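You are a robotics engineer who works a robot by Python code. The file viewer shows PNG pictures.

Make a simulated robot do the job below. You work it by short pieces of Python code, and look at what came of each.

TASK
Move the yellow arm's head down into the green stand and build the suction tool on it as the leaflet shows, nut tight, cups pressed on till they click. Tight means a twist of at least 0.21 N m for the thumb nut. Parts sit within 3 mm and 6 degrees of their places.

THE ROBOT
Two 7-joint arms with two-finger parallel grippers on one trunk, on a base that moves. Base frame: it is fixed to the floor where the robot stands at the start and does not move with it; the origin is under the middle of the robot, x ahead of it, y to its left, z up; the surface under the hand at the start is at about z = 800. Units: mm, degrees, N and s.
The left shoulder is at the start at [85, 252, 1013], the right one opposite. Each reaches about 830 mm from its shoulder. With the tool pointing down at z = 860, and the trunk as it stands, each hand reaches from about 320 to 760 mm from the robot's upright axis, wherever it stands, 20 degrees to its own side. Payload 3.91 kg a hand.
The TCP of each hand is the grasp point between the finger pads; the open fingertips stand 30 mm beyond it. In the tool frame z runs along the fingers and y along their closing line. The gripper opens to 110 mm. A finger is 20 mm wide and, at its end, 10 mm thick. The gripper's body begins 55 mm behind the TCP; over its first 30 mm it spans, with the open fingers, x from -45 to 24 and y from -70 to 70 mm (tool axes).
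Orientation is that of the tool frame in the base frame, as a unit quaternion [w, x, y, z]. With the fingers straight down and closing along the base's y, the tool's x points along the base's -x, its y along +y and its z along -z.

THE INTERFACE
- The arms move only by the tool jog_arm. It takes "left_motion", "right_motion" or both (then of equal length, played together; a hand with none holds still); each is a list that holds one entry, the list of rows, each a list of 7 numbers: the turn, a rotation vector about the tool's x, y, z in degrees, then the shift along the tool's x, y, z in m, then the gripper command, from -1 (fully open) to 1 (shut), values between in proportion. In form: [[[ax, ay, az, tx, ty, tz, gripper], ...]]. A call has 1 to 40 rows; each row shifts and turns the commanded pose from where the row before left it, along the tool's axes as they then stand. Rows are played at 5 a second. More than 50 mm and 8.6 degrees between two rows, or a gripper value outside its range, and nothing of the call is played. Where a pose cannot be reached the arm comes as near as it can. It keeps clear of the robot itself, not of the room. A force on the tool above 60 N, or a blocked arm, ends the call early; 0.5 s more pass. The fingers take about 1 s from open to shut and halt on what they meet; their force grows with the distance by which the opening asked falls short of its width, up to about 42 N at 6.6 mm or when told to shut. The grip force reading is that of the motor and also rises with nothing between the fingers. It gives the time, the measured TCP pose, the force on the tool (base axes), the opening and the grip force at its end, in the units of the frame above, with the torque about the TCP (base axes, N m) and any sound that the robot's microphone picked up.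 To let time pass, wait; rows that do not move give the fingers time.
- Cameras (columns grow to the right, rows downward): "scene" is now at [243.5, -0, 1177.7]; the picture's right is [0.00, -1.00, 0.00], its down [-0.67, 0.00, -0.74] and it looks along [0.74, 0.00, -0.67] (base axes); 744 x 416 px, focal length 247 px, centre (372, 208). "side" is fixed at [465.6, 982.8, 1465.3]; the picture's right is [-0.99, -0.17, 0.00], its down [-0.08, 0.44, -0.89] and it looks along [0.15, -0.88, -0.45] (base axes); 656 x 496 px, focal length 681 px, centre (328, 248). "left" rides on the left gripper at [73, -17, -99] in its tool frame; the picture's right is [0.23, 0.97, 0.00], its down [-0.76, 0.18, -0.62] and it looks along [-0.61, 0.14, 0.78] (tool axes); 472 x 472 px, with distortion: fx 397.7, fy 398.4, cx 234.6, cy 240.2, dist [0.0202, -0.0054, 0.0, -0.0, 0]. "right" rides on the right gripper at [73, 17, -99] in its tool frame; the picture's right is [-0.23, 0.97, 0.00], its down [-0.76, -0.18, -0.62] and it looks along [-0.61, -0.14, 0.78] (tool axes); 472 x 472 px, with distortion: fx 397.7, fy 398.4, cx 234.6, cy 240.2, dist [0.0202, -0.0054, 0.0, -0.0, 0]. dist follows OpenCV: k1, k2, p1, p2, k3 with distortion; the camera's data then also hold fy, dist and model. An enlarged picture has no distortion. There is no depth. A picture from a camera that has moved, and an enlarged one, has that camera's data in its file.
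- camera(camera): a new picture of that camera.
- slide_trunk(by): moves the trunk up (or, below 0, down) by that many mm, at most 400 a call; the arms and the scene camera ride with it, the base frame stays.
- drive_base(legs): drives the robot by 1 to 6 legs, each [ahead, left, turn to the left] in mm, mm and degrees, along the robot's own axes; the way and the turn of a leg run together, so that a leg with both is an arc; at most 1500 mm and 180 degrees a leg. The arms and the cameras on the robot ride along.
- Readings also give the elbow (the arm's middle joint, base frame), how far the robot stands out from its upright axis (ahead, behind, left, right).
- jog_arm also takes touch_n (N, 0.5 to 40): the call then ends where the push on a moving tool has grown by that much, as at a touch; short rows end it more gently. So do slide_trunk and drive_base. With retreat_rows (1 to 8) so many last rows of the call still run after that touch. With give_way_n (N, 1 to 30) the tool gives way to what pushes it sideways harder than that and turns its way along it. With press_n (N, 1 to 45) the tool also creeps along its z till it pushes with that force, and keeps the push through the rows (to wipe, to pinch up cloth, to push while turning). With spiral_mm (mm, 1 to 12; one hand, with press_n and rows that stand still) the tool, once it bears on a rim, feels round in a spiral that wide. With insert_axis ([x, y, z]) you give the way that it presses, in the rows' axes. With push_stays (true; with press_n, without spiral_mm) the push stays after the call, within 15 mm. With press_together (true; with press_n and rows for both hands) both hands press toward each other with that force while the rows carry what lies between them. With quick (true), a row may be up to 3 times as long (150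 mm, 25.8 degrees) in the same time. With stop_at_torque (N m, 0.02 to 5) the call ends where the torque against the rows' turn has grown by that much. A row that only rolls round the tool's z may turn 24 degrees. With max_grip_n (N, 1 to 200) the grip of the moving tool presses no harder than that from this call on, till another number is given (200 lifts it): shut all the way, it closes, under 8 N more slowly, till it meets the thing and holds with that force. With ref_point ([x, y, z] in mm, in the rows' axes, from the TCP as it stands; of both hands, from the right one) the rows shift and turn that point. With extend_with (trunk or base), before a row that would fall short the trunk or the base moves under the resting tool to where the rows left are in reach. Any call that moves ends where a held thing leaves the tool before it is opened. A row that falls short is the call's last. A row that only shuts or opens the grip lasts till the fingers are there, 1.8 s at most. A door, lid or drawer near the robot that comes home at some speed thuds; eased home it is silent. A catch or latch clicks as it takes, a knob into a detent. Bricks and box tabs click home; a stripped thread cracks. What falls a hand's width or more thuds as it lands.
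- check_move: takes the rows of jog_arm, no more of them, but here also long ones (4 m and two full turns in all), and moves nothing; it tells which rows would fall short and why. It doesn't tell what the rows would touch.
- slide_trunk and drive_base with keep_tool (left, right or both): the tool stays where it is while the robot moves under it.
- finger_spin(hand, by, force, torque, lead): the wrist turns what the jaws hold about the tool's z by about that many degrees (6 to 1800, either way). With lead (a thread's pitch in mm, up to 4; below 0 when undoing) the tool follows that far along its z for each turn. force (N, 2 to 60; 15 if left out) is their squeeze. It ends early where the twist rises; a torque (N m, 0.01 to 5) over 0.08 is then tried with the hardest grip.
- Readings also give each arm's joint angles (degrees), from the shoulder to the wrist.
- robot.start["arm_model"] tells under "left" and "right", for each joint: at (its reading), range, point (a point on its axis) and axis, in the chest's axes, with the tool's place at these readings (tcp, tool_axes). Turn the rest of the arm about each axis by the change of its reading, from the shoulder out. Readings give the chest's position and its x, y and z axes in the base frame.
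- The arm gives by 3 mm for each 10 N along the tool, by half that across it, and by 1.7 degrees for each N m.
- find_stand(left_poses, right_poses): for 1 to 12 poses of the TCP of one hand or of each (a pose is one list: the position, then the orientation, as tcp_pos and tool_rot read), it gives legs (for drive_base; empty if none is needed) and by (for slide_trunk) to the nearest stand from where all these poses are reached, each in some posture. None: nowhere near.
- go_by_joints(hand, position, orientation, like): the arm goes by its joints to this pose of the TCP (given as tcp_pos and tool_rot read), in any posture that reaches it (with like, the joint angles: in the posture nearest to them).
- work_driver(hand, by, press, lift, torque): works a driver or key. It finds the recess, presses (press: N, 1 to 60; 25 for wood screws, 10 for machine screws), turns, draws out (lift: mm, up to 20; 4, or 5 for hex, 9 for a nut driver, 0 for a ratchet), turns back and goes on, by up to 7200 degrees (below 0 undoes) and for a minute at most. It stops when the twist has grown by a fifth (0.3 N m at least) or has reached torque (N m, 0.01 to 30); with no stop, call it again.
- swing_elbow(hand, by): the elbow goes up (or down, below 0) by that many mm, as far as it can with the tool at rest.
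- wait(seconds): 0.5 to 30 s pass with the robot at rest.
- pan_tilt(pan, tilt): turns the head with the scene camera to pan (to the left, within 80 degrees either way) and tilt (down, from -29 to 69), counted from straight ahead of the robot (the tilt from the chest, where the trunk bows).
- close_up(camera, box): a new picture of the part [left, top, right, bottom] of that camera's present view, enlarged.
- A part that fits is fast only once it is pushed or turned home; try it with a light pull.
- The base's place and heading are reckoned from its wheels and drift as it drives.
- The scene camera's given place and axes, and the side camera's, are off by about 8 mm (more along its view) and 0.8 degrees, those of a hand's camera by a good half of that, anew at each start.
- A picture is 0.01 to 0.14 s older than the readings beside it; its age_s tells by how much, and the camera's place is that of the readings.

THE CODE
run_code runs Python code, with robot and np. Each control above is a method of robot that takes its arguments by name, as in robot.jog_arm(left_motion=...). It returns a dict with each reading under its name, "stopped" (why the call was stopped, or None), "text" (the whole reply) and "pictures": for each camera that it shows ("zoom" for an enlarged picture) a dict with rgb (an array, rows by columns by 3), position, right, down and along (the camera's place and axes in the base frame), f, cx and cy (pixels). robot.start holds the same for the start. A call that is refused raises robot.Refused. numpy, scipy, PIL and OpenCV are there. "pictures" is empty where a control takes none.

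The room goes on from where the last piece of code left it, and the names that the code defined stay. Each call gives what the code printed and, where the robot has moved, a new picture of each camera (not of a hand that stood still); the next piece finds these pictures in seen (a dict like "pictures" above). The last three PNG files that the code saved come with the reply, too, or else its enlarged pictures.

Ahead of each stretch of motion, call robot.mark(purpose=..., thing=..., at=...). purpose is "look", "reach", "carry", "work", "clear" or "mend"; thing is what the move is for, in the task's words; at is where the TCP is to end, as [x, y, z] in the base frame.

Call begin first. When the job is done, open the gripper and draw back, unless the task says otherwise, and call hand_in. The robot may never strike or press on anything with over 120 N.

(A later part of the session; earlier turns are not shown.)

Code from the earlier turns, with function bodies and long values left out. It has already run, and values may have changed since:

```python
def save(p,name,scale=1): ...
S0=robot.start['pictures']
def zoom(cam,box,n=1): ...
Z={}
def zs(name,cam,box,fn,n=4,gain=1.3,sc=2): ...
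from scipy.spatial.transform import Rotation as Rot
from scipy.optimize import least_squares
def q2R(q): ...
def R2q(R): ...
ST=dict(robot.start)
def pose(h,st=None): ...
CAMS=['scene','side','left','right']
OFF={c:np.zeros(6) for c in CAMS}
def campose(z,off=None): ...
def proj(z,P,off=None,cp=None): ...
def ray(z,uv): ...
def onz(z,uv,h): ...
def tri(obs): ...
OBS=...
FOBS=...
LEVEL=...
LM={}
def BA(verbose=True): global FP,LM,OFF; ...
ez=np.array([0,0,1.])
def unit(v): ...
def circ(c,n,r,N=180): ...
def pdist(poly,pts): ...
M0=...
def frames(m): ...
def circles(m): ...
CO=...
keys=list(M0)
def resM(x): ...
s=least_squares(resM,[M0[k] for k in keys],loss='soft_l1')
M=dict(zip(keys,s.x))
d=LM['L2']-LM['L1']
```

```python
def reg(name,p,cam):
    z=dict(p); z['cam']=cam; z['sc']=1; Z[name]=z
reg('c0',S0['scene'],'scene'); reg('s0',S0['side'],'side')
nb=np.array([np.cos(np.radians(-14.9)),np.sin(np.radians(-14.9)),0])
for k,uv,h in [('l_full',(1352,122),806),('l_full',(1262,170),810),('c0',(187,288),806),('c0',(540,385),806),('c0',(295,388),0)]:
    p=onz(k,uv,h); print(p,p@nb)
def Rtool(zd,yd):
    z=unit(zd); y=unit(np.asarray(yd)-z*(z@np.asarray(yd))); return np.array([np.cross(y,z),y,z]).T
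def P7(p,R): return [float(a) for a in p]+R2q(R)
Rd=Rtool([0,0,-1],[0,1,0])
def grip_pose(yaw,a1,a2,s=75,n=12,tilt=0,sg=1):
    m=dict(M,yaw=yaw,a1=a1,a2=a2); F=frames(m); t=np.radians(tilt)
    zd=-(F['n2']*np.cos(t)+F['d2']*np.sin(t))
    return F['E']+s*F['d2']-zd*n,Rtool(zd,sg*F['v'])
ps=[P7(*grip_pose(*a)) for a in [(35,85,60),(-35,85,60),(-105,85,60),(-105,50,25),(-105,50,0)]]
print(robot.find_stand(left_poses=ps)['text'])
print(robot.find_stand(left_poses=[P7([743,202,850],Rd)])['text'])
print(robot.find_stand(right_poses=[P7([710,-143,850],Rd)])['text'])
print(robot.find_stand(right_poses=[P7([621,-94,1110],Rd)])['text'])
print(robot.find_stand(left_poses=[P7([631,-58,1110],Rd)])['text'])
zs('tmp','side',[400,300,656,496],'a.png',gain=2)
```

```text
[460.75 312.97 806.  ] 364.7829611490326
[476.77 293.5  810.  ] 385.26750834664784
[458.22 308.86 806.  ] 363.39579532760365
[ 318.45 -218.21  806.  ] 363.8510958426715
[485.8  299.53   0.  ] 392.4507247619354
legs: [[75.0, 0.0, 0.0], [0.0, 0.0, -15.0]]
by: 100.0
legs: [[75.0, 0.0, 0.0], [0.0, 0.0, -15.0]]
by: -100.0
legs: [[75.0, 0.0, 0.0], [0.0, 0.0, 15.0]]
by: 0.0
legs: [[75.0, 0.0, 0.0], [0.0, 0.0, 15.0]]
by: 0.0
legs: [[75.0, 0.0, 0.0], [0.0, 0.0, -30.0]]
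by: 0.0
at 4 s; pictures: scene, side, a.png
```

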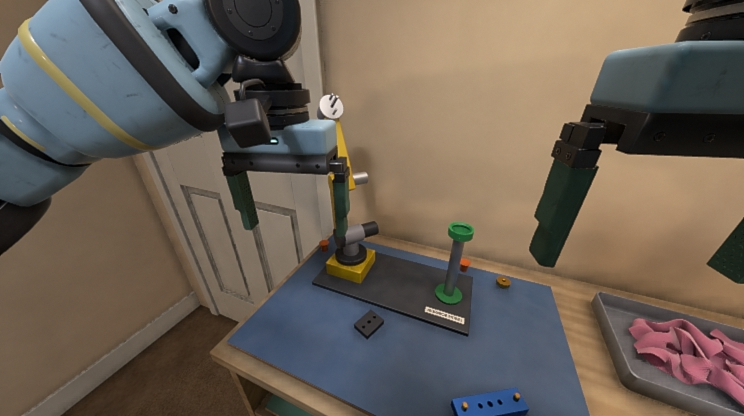

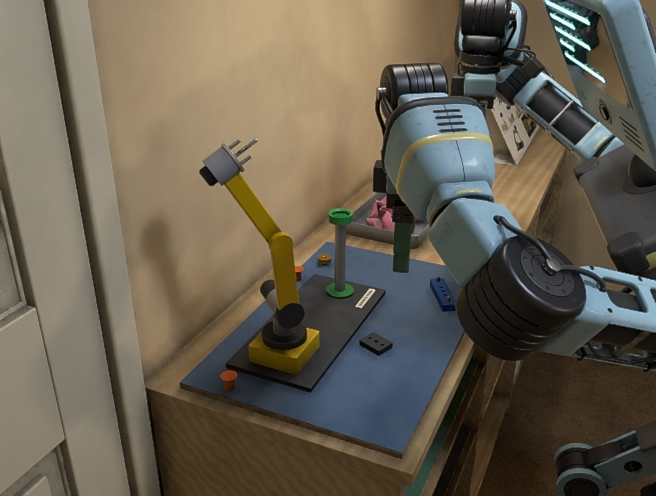

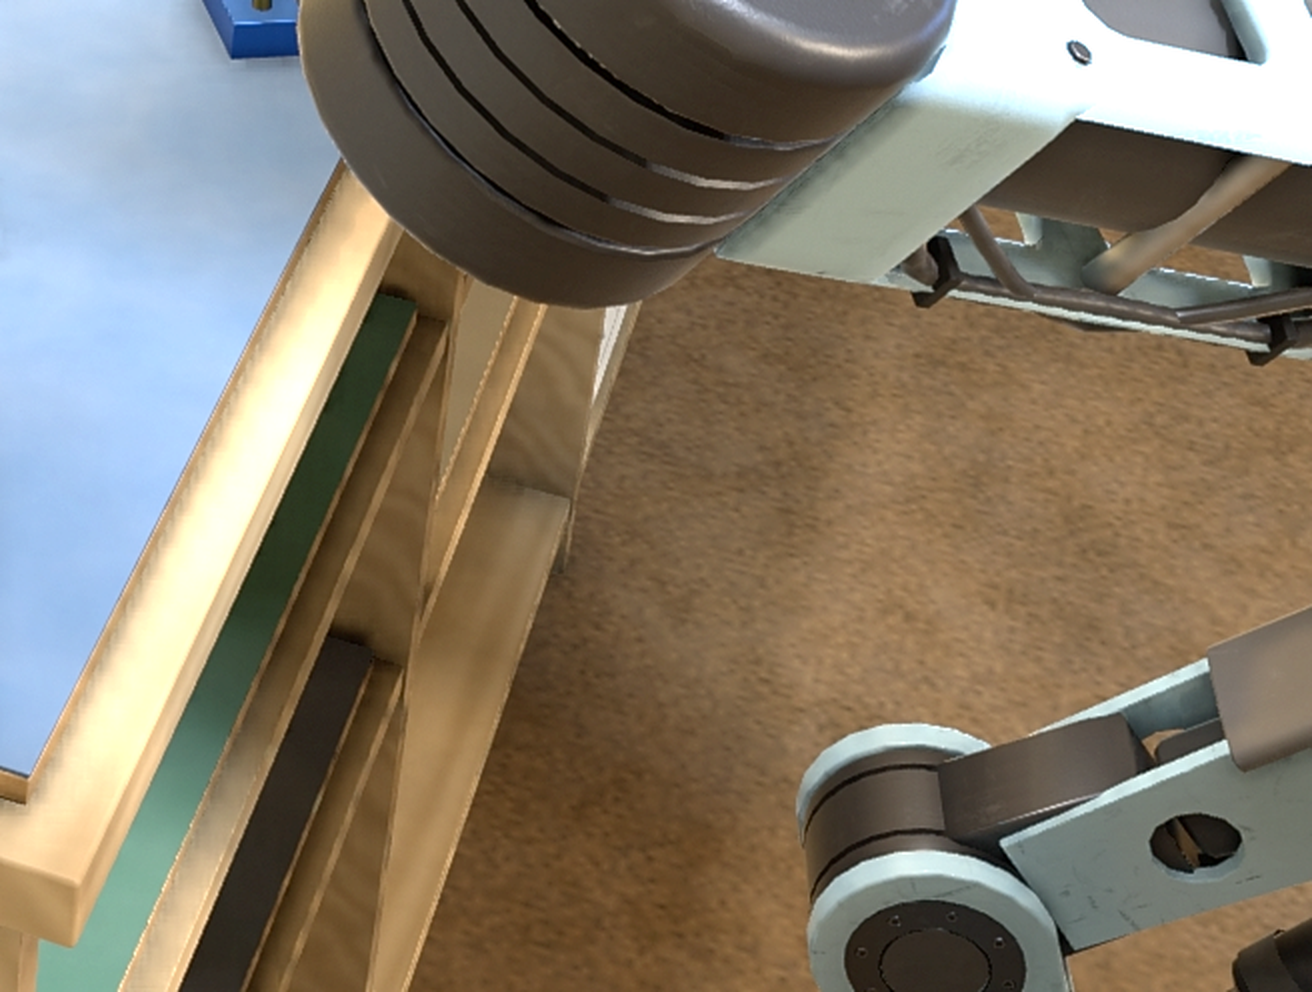

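```python
def upd(r):
    for k,v in r.items():
        if k not in('pictures','arm_model'): ST[k]=v
    return r
def snap(): return {a:b for a,b in ST.items() if a not in('pictures','arm_model')}
_zs=zs
def zs(name,*a,**k):
    z=_zs(name,*a,**k); z['st']=snap(); return z
robot.mark(purpose='look',thing='gap between base and bench',at=[497,143,1066])
r=upd(robot.pan_tilt(pan=0,tilt=58))
z=zs('c_down','scene',[0,0,744,416],'a.png',gain=2)
```

```text
at 5 s; pictures: scene, side, a.png
```

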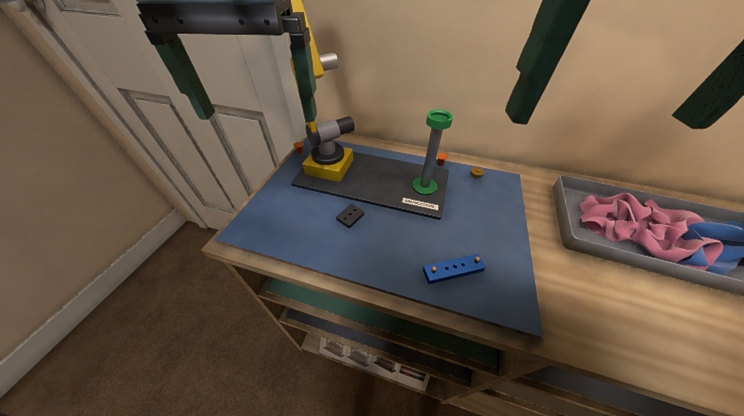

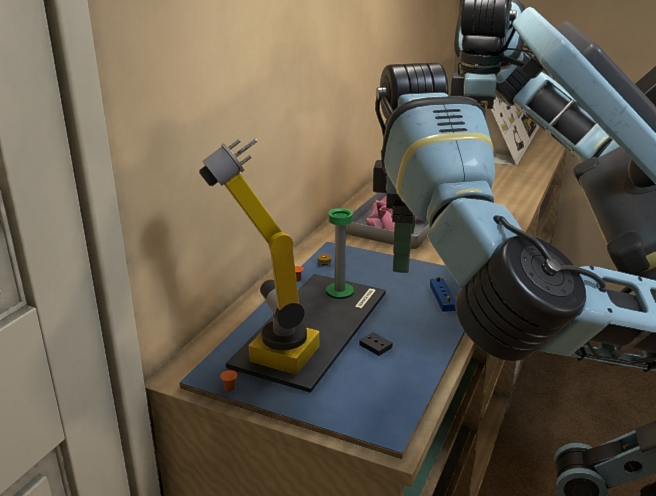

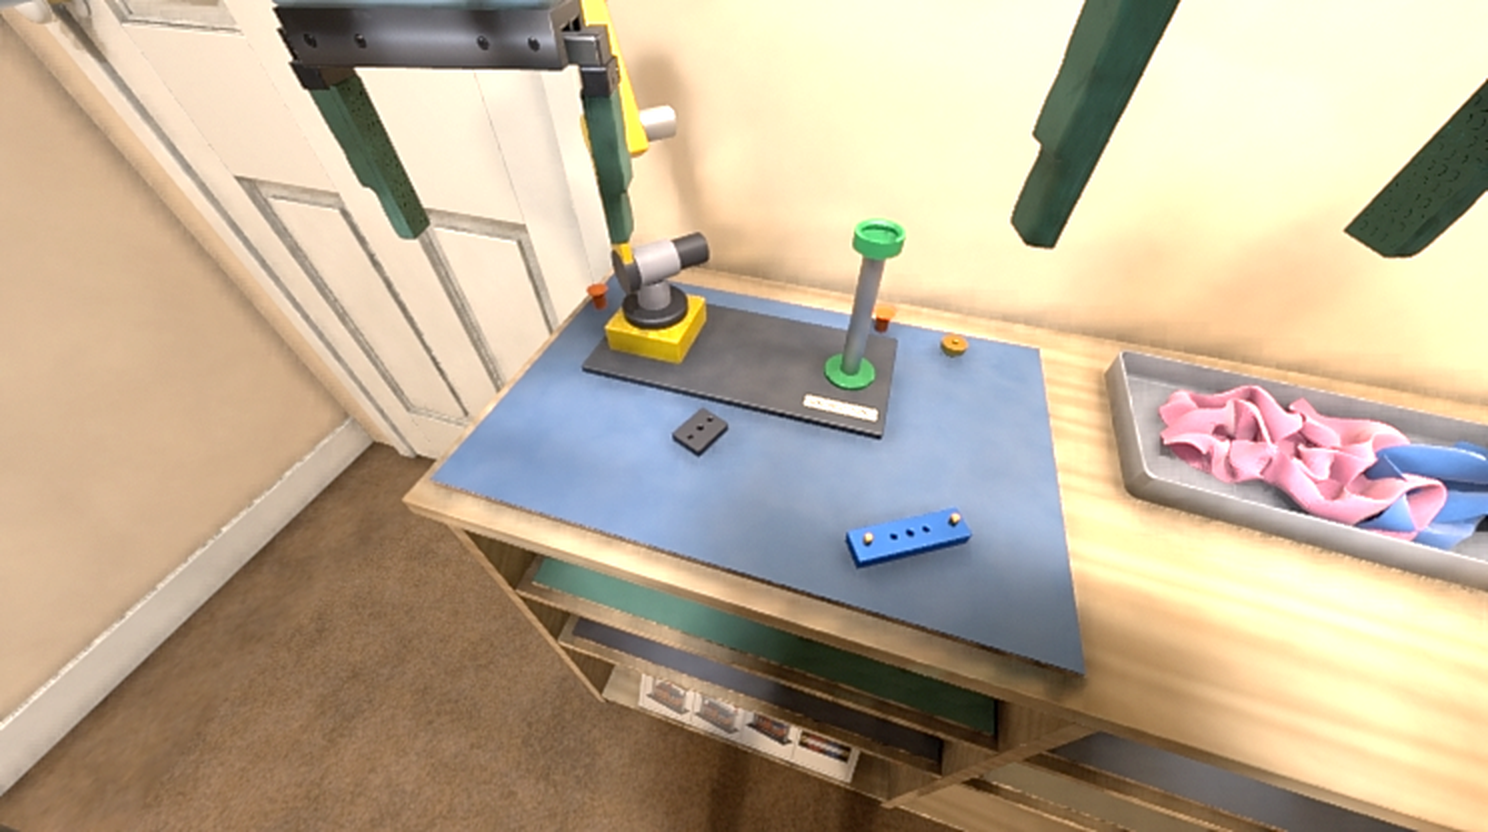

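```python
print(r['text'][-400:], r['stopped'])
print({a:b for a,b in z.items() if a in('position','along')})
for u in [100,400,600,744,880]:
    print(u,[onz('c_down',(u,831),h) for h in(0,200,400,600)])
print(onz('c_down',(604,700),0)@nb,onz('c_down',(886,806),0)@nb)
for uv in [(488,495),(520,495),(552,495),(560,440),(650,395)]:
    print(uv,[onz('s0',uv,h) for h in(0,200,400,600)])
```

```text
p_force: 0.1
right_joint angles: [154.6, 34.3, -72.4, 102.6, -55.4, 115.2, -99.7]
right_elbow: [336.0, -415.8, 1164.5]
trunk travel left (down, up): [-273.0, 241.0]
robot x, y, heading: [1.6, 1.0, -0.1]
stands out: [545.0, 319.0, 464.0, 488.0]
chest position: [68.5, -0.5, 1024.9]
chest axes: [[0.819, 0.0, -0.5737], [0.0, 1.0, 0.0], [0.5737, 0.0, 0.819]]
head pan, tilt: [2.7, 48.1]
cut short: leg 1 None
{'position': array([ 238.1,    4.1, 1168.9]), 'along': array([ 0.67,  0.03, -0.74])}
100 [array([ 228.43, 1173.32,    0.  ]), array([229.27, 974.78, 200.  ]), array([230.11, 776.23, 400.  ]), array([230.95, 577.69, 600.  ])]
400 [array([250.47, 628.11,   0.  ]), array([247.57, 522.06, 200.  ]), array([244.67, 416.01, 400.  ]), array([241.77, 309.95, 600.  ])]
600 [array([265.2 , 263.75,   0.  ]), array([259.8 , 219.51, 200.  ]), array([254.4 , 175.27, 400.  ]), array([249.01, 131.03, 600.  ])]
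744 [array([275.82,   0.97,   0.  ]), array([268.62,   1.31, 200.  ]), array([261.42,   1.65, 400.  ]), array([254.22,   1.99, 600.  ])]
880 [array([ 285.87, -247.55,    0.  ]), array([ 276.96, -205.05,  200.  ]), array([ 268.06, -162.55,  400.  ]), array([ 259.15, -120.05,  600.  ])]
381.4438713548639 379.5760213755692
(488, 495) [array([ 254.03, -449.46,   -0.  ]), array([ 281.85, -252.56,  200.  ]), array([309.66, -55.66, 400.  ]), array([337.48, 141.24, 600.  ])]
(520, 495) [array([ 166.46, -464.59,   -0.  ]), array([ 206.26, -265.62,  200.  ]), array([246.06, -66.65, 400.  ]), array([285.86, 132.32, 600.  ])]
(552, 495) [array([  78.89, -479.72,    0.  ]), array([ 130.67, -278.68,  200.  ]), array([182.46, -77.64, 400.  ]), array([234.24, 123.4 , 600.  ])]
(560, 440) [array([  28.65, -709.69,    0.  ]), array([  87.31, -477.18,  200.  ]), array([ 145.97, -244.67,  400.  ]), array([204.62, -12.16, 600.  ])]
(650, 395) [array([-296.  , -983.89,    0.  ]), array([-192.92, -713.86,  200.  ]), array([ -89.83, -443.83,  400.  ]), array([  13.26, -173.79,  600.  ])]
at 5 s; pictures: none, as the robot has not moved
```

```python
AM=robot.start['arm_model']
def rv(ax,a):
    ax=unit(ax);K=np.array([[0,-ax[2],ax[1]],[ax[2],0,-ax[0]],[-ax[1],ax[0],0]]);a=np.radians(a)
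    return np.eye(3)+np.sin(a)*K+(1-np.cos(a))*K@K
def FK(h,q,chest):
    m=AM[h]; t,R=chest; t=np.array(t,float); R=np.array(R); pts=[];axs=[]
    for i in range(7):
        p=np.array(m['point'][i]); a=np.array(m['axis'][i]); pts.append(t+R@p); axs.append(R@a)
        Q=rv(a,q[i]-m['at'][i]); t=t+R@(p-Q@p); R=R@Q
    return t+R@np.array(m['tcp']),R@np.array(m['tool_axes']).T,np.array(pts),np.array(axs)
def chest_now(): return np.array(ST['chest position'],float),np.array(ST['chest axes']).T
print(FK('left',ST['left_joint angles'],chest_now())[:2])
def IK(h,p,R,q,chest,it=60):
    q=np.array(q,float); rg=np.array(AM[h]['range']); mid=rg.mean(1); hw=(rg[:,1]-rg[:,0])/2
    for k in range(it):
        t,Rc,pts,axs=FK(h,q,chest)
        e=np.r_[(p-t)/300,Rot.from_matrix(R@Rc.T).as_rotvec()]
        J=np.r_[np.cross(axs,t-pts).T/300,axs.T]; Ji=J.T@np.linalg.inv(J@J.T+1e-3*np.eye(6))
        g=-((q-mid)/hw)**7*0.05*(k<it-8)
        dq=Ji@e+(np.eye(7)-Ji@J)@g; dq*=min(1,.2/max(np.abs(dq).max(),1e-9))
        q=np.clip(q+np.degrees(dq),rg[:,0],rg[:,1])
    return q,np.linalg.norm(e[:3])*300,np.degrees(np.linalg.norm(e[3:])),pts
bb=np.cross(ez,nb)
def Ry(y): return rv(ez,y)@Rd
def chest_at(a0,b0,hd,by):
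    Q=rv(ez,hd); return a0*nb+b0*bb+Q@np.array([67,-1.5,1024.9+by]),Q@np.array(robot.start['chest axes']).T
def follow(h,ps,chest,q=None,pr=True):
    q=np.array(ST[h+'_joint angles'] if q is None else q); p0,R0=FK(h,q,chest)[:2]
    for nm,p,R in ps:
        p=np.array(p,float); w=Rot.from_matrix(R@R0.T).as_rotvec()
        for t in np.linspace(0,1,7)[1:]:
            q,e1,e2,pts=IK(h,p0+(p-p0)*t,Rot.from_rotvec(w*t).as_matrix()@R0,q,chest,it=20 if t<1 else 50)
        if pr: print(f'{nm:8s}',q.round(0),round(e1,1),round(e2,1),'elbow',pts[3].round(0))
        p0,R0=p,R
    return q
Lp=[('g',*grip_pose(*a,s=85,n=18)) for a in [(35,85,60),(-10,85,60),(-60,85,60),(-105,85,60),(-105,50,25),(-105,50,0)]]+[('up',[636,-40,1120],Ry(-105)),('cupL',[743,202,855],Ry(-45)),('nipL',[631,-58,1115],Ry(-60))]
Rp=[('sp',[538,55,842],Ry(54)),('st',[621,-94,1110],Ry(-15)),('bar',[432,-122,842],Ry(16)),('st',[621,-94,1110],Ry(-15)),('nut',[672,-216,846],Ry(0)),('st',[621,-94,1110],Ry(0)),('cupR',[710,-143,855],Ry(0)),('nipR',[612,-130,1115],Ry(45))]
for c in [(70,130,-15,120),(60,100,-10,120)]:
    print(c); follow('left',Lp,chest_at(*c)); follow('right',Rp,chest_at(*c))
```

```text
(array([ 496.79,  143.34, 1067.7 ]), array([[-1.,  0., -0.],
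       [ 0.,  1.,  0.],
       [ 0.,  0., -1.]]))
(70, 130, -15, 120)
g        [ 155.   20. -113.  104.   67. -109.  124.] 0.0 0.0 elbow [ 543.  340. 1286.]
g        [140.  40. -94. 121.  43. -86.  88.] 0.0 0.0 elbow [ 551.  446. 1204.]
g        [129.  54. -82. 116.  74. -43.  27.] 0.0 0.0 elbow [ 522.  516. 1154.]
g        [113.  45. -60.  95. 124. -67. -45.] 0.0 0.0 elbow [ 545.  474. 1096.]
g        [127.  22. -77.  87. 102. -81. -24.] 0.0 0.0 elbow [ 580.  340. 1152.]
g        [135.   8. -92.  76. 100. -92. -22.] 0.0 0.0 elbow [ 568.  260. 1192.]
up       [146.   6. -90.  68. 109. -99. -26.] 0.0 0.0 elbow [ 549.  250. 1252.]
cupL     [121.  40. -99.  83.  88. -78.  13.] 0.0 0.0 elbow [ 560.  442. 1109.]
nipL     [145.   3. -90.  65. 108. -99.  19.] 0.0 0.0 elbow [ 546.  233. 1247.]
sp       [ 120.    2. -102.   93.  -95.   78. -157.] 0.0 0.0 elbow [ 441. -230. 1100.]
st       [ 146.   16.  -92.   78.  -71.   98. -117.] 0.0 0.0 elbow [ 396. -299. 1249.]
bar      [ 120.   38. -105.  128. -104.   78. -119.] 0.0 0.0 elbow [ 337. -407. 1102.]
st       [ 146.   16.  -92.   78.  -71.   98. -117.] 0.0 0.0 elbow [ 397. -299. 1248.]
nut      [ 120.   23.  -99.   67.  -90.   78. -150.] 0.0 0.0 elbow [ 396. -338. 1100.]
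st       [ 145.   16.  -91.   78.  -72.   98. -132.] 0.0 0.0 elbow [ 397. -300. 1246.]
cupR     [ 120.    9.  -98.   52.  -89.   80. -151.] 0.0 0.0 elbow [ 431. -264. 1099.]
nipR     [ 137.   21.  -77.   81.  -81.  108. -172.] 0.0 4.9 elbow [ 396. -327. 1206.]
(60, 100, -10, 120)
g        [ 152.   18. -110.  100.   62. -106.  118.] 0.0 0.0 elbow [ 513.  339. 1271.]
g        [138.  38. -92. 116.  43. -80.  83.] 0.0 0.0 elbow [ 511.  443. 1197.]
g        [128.  49. -81. 109.  82. -41.  16.] 0.0 0.0 elbow [ 485.  501. 1152.]
g        [113.  38. -58.  85. 124. -74. -50.] 0.0 0.0 elbow [ 513.  446. 1092.]
g        [127.  17. -76.  80. 102. -83. -32.] 0.0 0.0 elbow [ 543.  327. 1150.]
g        [135.   4. -91.  70. 100. -93. -29.] 0.0 0.0 elbow [ 532.  249. 1191.]
up       [ 145.    1.  -91.   61.  108. -100.  -34.] 0.0 0.0 elbow [ 513.  237. 1249.]
cupL     [121.  33. -99.  72.  90. -78.   5.] 0.0 0.0 elbow [ 527.  414. 1107.]
nipL     [ 145.   -2.  -90.   59.  107. -100.   12.] 0.0 0.0 elbow [ 510.  220. 1245.]
sp       [ 120.    4. -102.   91.  -95.   78. -155.] 0.0 0.0 elbow [ 450. -233. 1099.]
st       [ 146.   18.  -93.   79.  -71.   98. -114.] 0.0 0.0 elbow [ 408. -311. 1248.]
bar      [ 120.   39. -105.  129. -105.   78. -114.] 0.0 0.0 elbow [ 361. -414. 1102.]
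st       [ 146.   18.  -92.   79.  -72.   98. -114.] 0.0 0.0 elbow [ 408. -311. 1247.]
nut      [ 120.   27.  -99.   70.  -90.   78. -146.] 0.0 0.0 elbow [ 405. -357. 1101.]
st       [ 145.   18.  -92.   79.  -72.   99. -129.] 0.0 0.0 elbow [ 409. -312. 1245.]
cupR     [ 120.   12.  -98.   55.  -89.   80. -147.] 0.0 0.0 elbow [ 439. -281. 1100.]
nipR     [ 140.   24.  -82.   82.  -78.  105. -172.] 0.0 1.9 elbow [ 404. -341. 1218.]
at 5 s; pictures: none, as the robot has not moved
```

```python
def show(r,hs=('left','right')):
    upd(r)
    print('t',r.get('clock'),'stopped:',r.get('stopped'))
    for h in hs:
        print(h,'pos',ST[h+'_tcp_pos'],'rot',ST[h+'_tool_rot'],'F',ST[h+'_contact_force'],'T',ST[h+'_ft_torque'],'open',ST[h+'_opening'],'grip',ST[h+'_grip_force'],'q',ST[h+'_joint angles'],'elbow',ST[h+'_elbow'])
    known=set(robot.start.keys())
    for l in r['text'].split('\n'):
        if l.split(':')[0] not in known: print('  >',l)
G0,RG0=grip_pose(M['yaw'],M['a1'],M['a2'],s=85,n=18)
robot.mark(purpose='reach',thing="yellow arm's forearm",at=[float(a) for a in G0])
r=robot.slide_trunk(by=110); show(r); print(ST['chest position'],ST['chest axes'],ST['stands out'],ST['head pan, tilt'])
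```

```text
t 7.0 stopped: None
left pos [497.4, 144.4, 1176.4] rot [-0.002, 0.0, 1.0, 0.0] F [0.4, -1.0, 0.7] T [0.0, 0.0, 0.0] open 109.8 grip 0.0 q [137.4, 27.6, -74.1, 86.4, 107.1, -115.1, 65.1] elbow [355.3, 379.2, 1229.2]
right pos [404.5, -153.8, 1230.0] rot [-0.002, 0.001, 1.0, 0.001] F [0.1, 0.3, 0.6] T [-0.04, 0.0, -0.03] open 110.0 grip 0.1 q [148.6, 33.4, -74.8, 98.8, -56.8, 115.2, -103.4] elbow [314.1, -409.1, 1276.3]
[50.4, -1.0, 1129.6] [[0.8807, 0.0, -0.4736], [0.0, 1.0, 0.0], [0.4736, 0.0, 0.8807]] [548.0, 296.0, 456.0, 484.0] [2.7, 48.1]
at 7 s; pictures: scene, right, left, side
```

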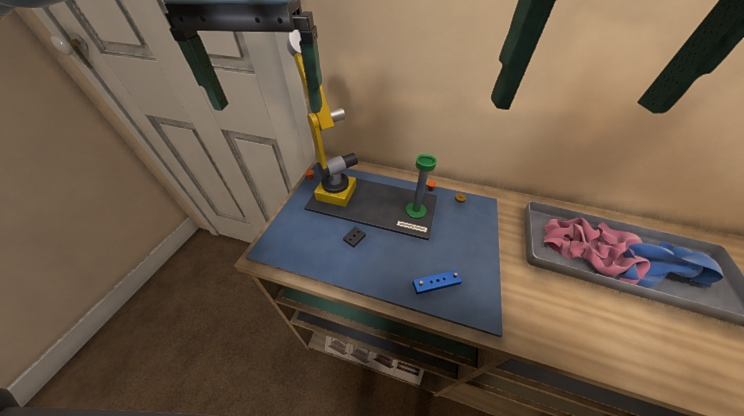

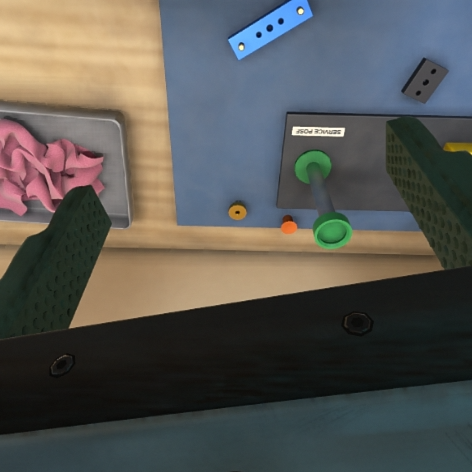

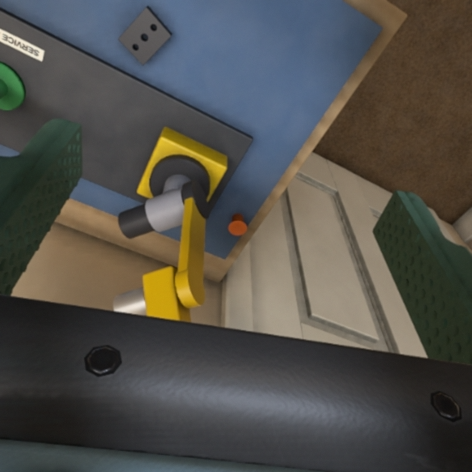

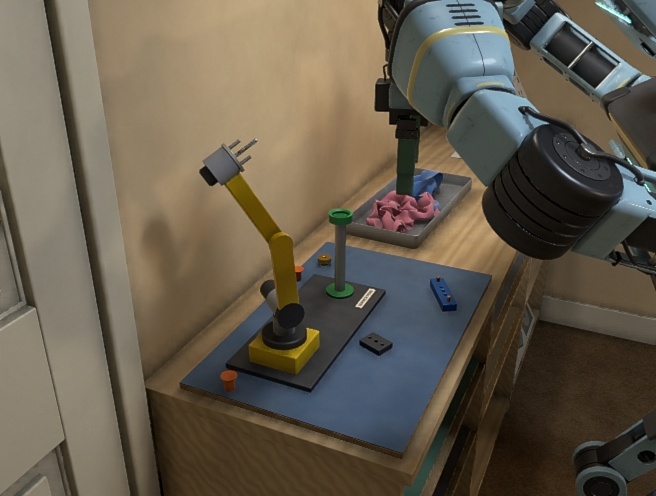

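```python
r=robot.drive_base(legs=[[88,98,-14]]); show(r); print(ST['robot x, y, heading'],ST['chest position'],ST['chest axes'],ST['stands out'],ST['head pan, tilt'])
zs('r2','right',[100,0,420,320],'a.png',sc=3)
zs('l2','left',[0,0,330,330],'b.png',sc=3,gain=1.7)
zs('c2','scene',[260,130,520,330],'c.png')
```

```text
t 8.8 stopped: None
left pos [615.1, 107.1, 1176.6] rot [-0.001, 0.118, 0.993, 0.0] F [0.2, 0.6, 0.4] T [-0.01, 0.04, 0.01] open 109.8 grip 0.0 q [137.5, 27.6, -74.0, 86.3, 107.1, -115.1, 65.1] elbow [534.1, 371.8, 1230.7]
right pos [454.6, -159.5, 1231.4] rot [-0.001, 0.119, 0.993, 0.0] F [0.7, -0.1, 0.1] T [0.0, 0.04, -0.02] open 110.0 grip 0.0 q [148.7, 33.4, -74.7, 98.6, -56.8, 115.2, -103.4] elbow [307.5, -388.6, 1276.4]
[100.2, 84.5, -13.7] [145.4, 72.5, 1129.6] [[0.856, -0.207, -0.4737], [0.2348, 0.972, -0.0004], [0.4606, -0.1109, 0.8807]] [547.0, 296.0, 456.0, 483.0] [2.7, 48.1]
at 9 s; pictures: scene, right, left, side, a.png, b.png, c.png
```

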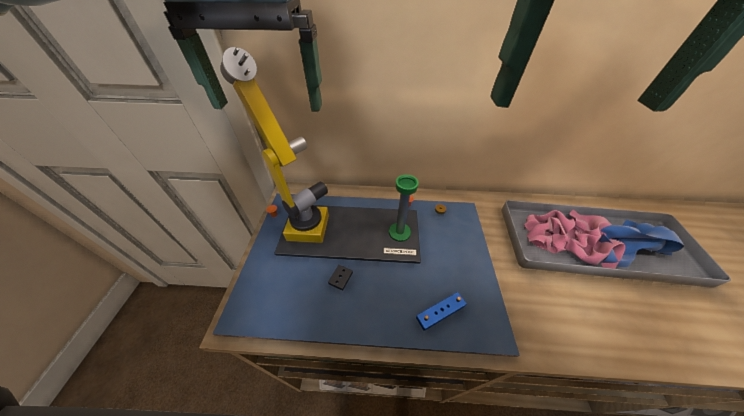

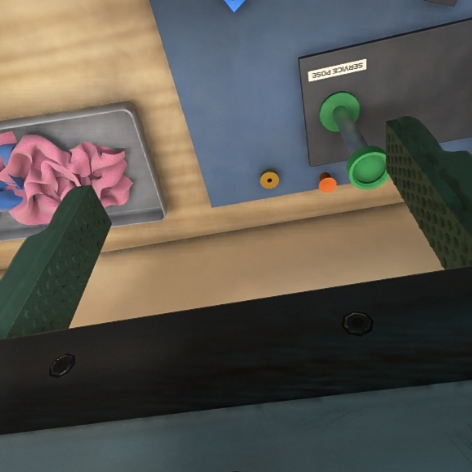

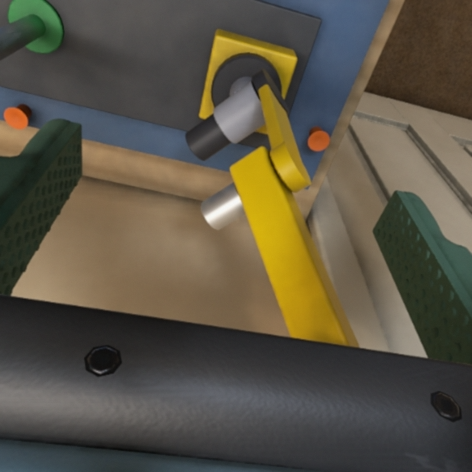

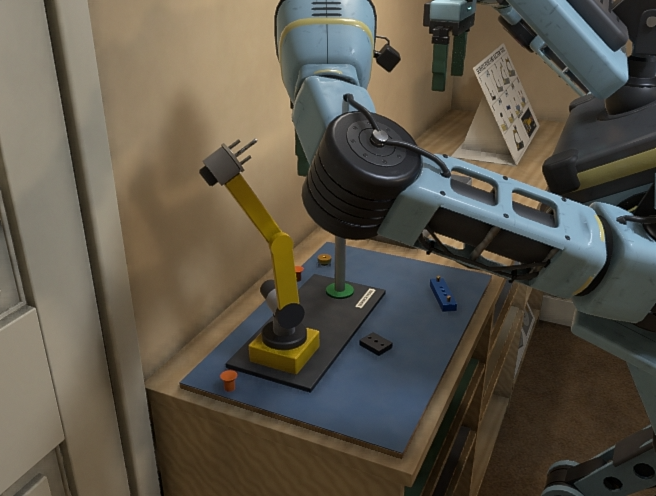

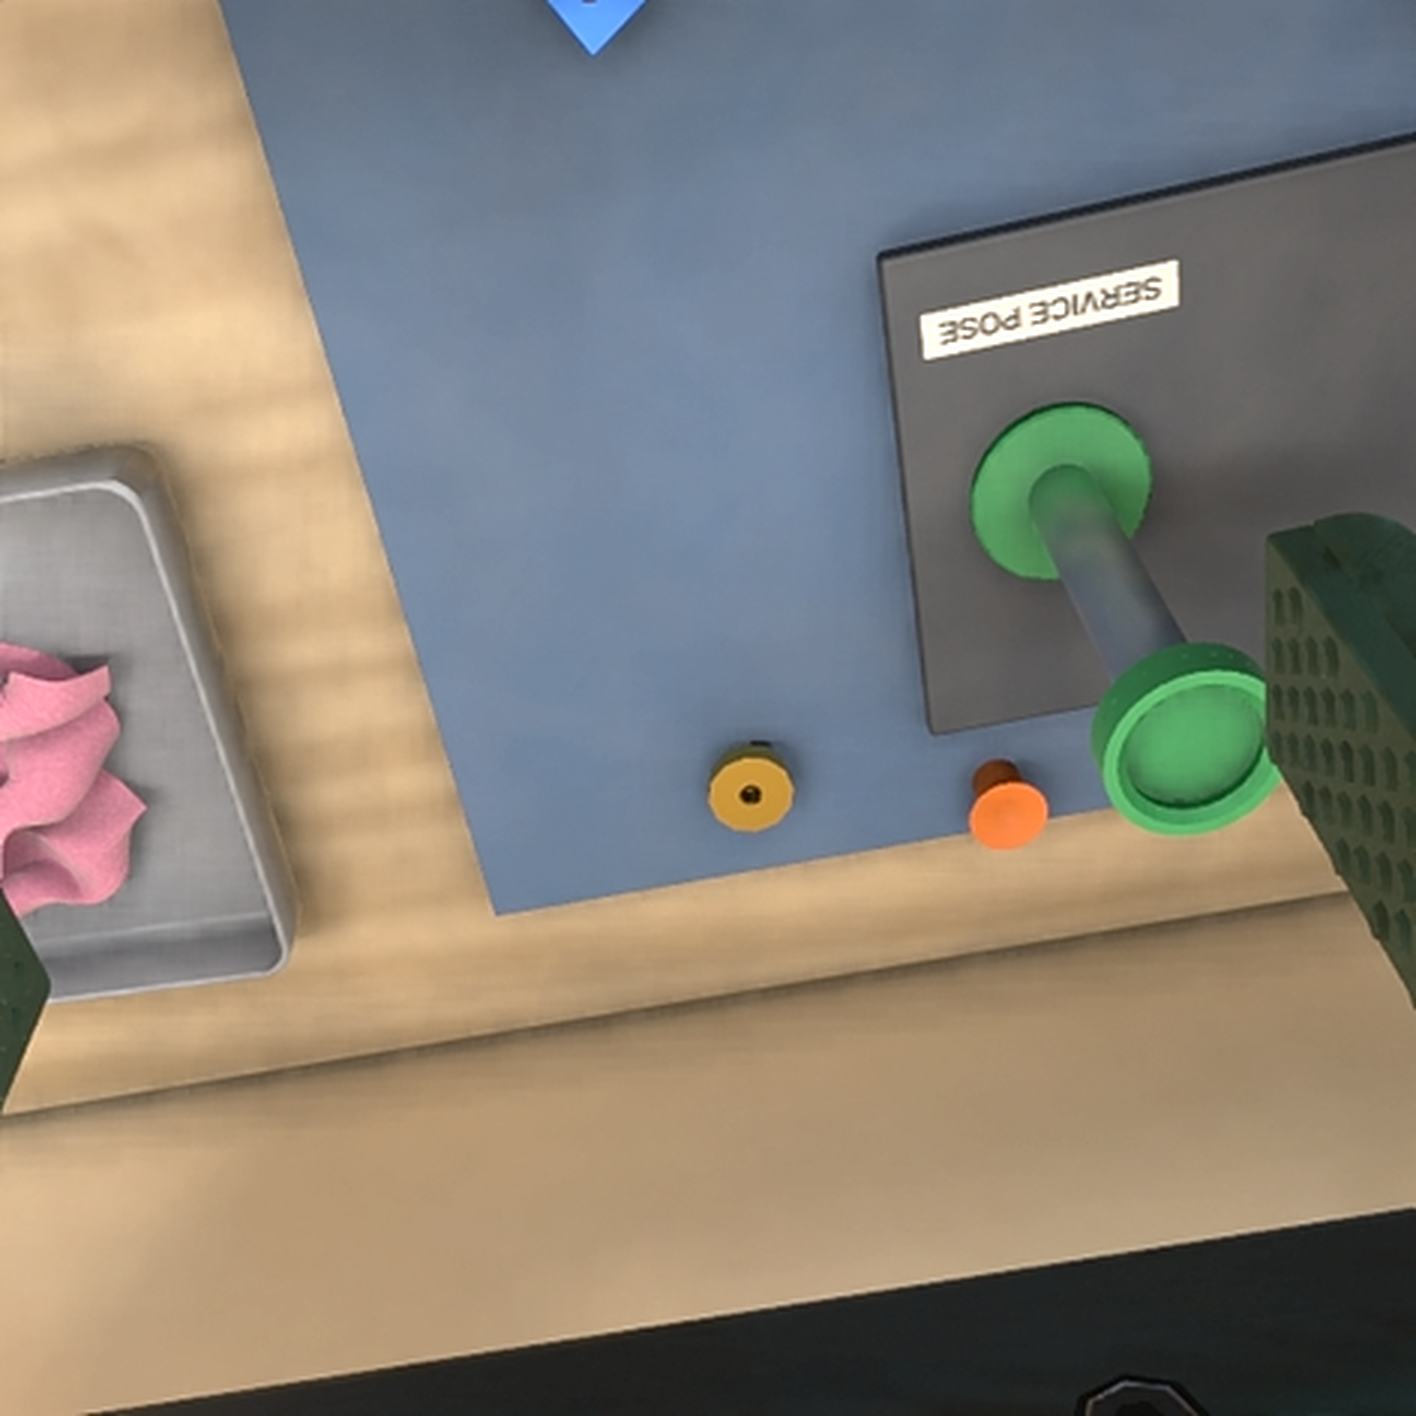

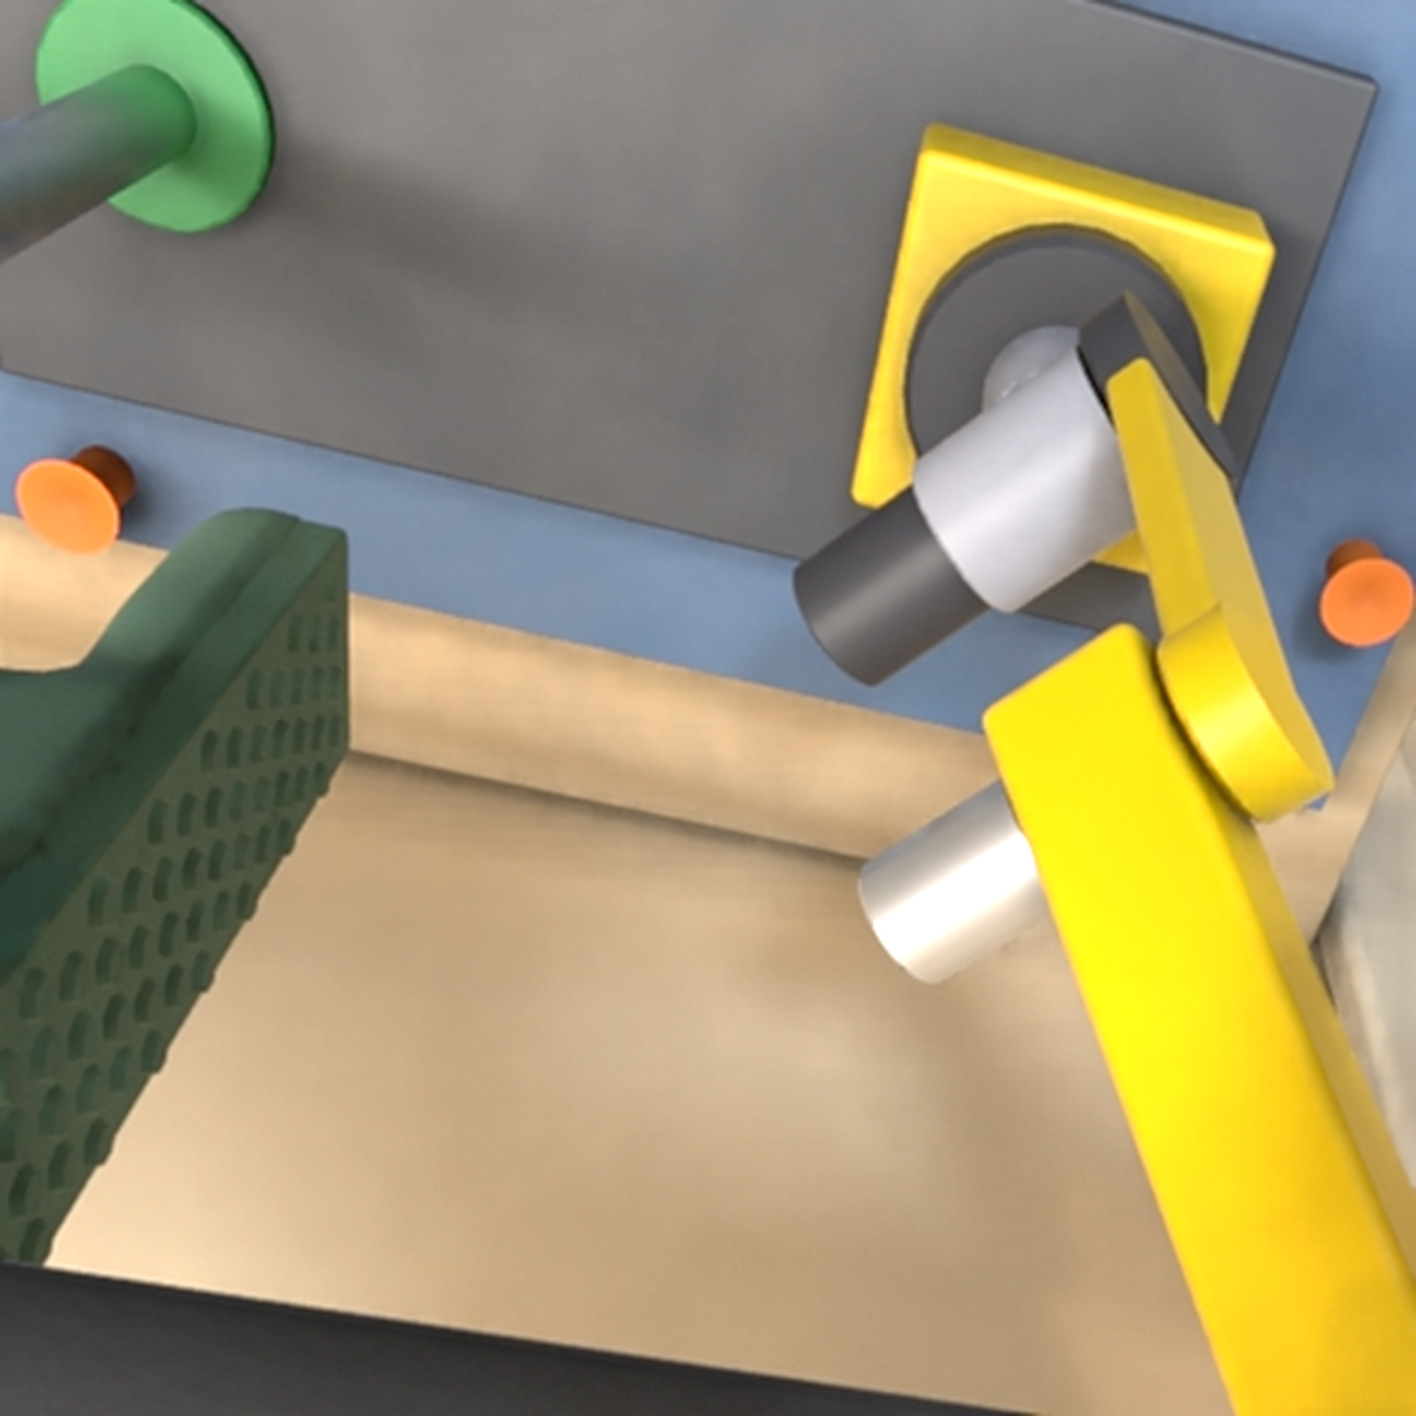

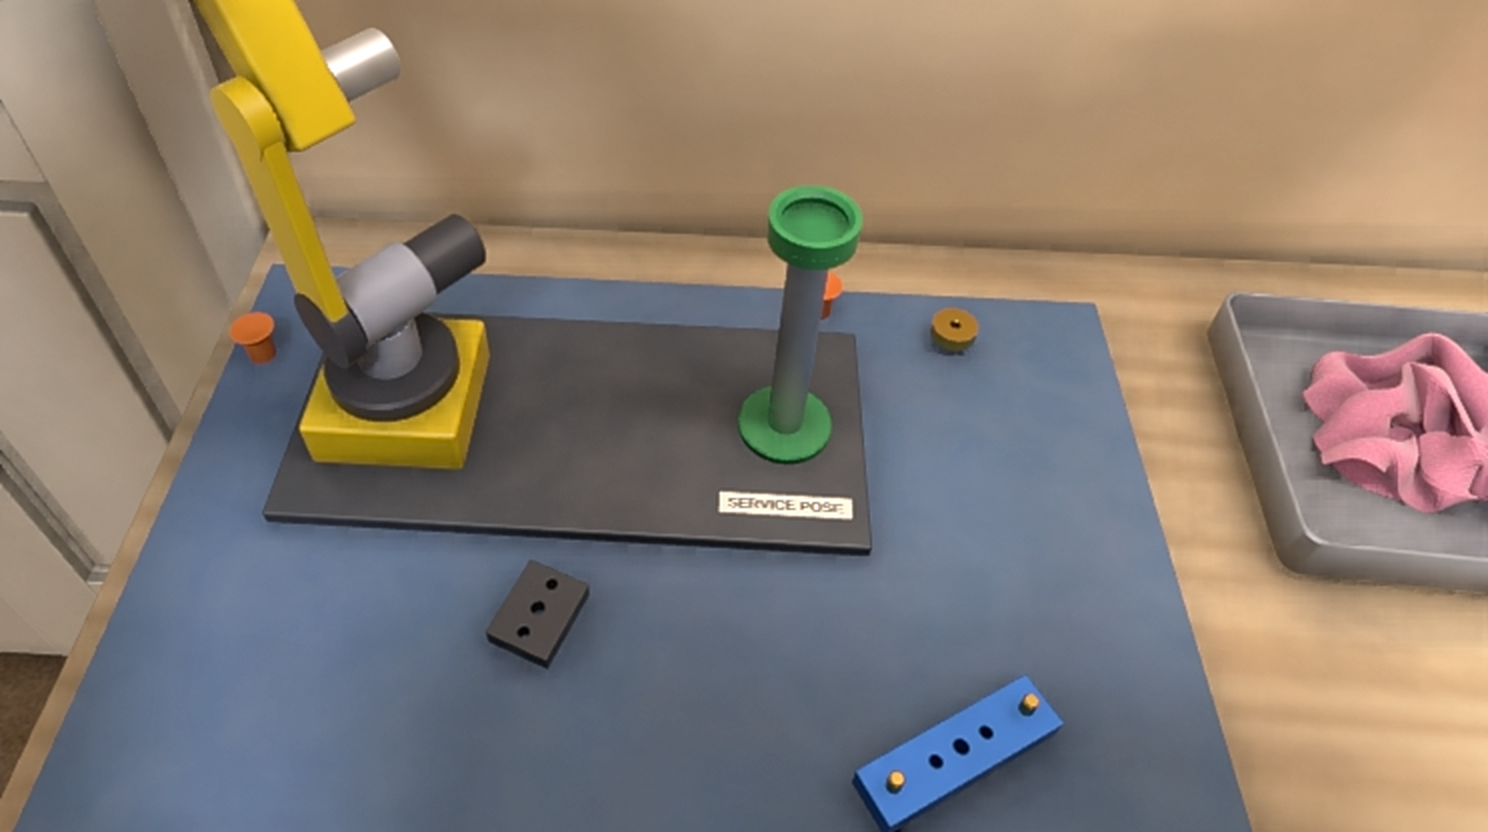

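```python
zs('c2h','scene',[185,35,335,175],'a.png')
zs('s2f','side',[400,20,510,103],'b.png',gain=2)
zs('s2l','side',[450,35,560,170],'c.png',gain=1.2)
```

```text
at 9 s; pictures: a.png, b.png, c.png
```

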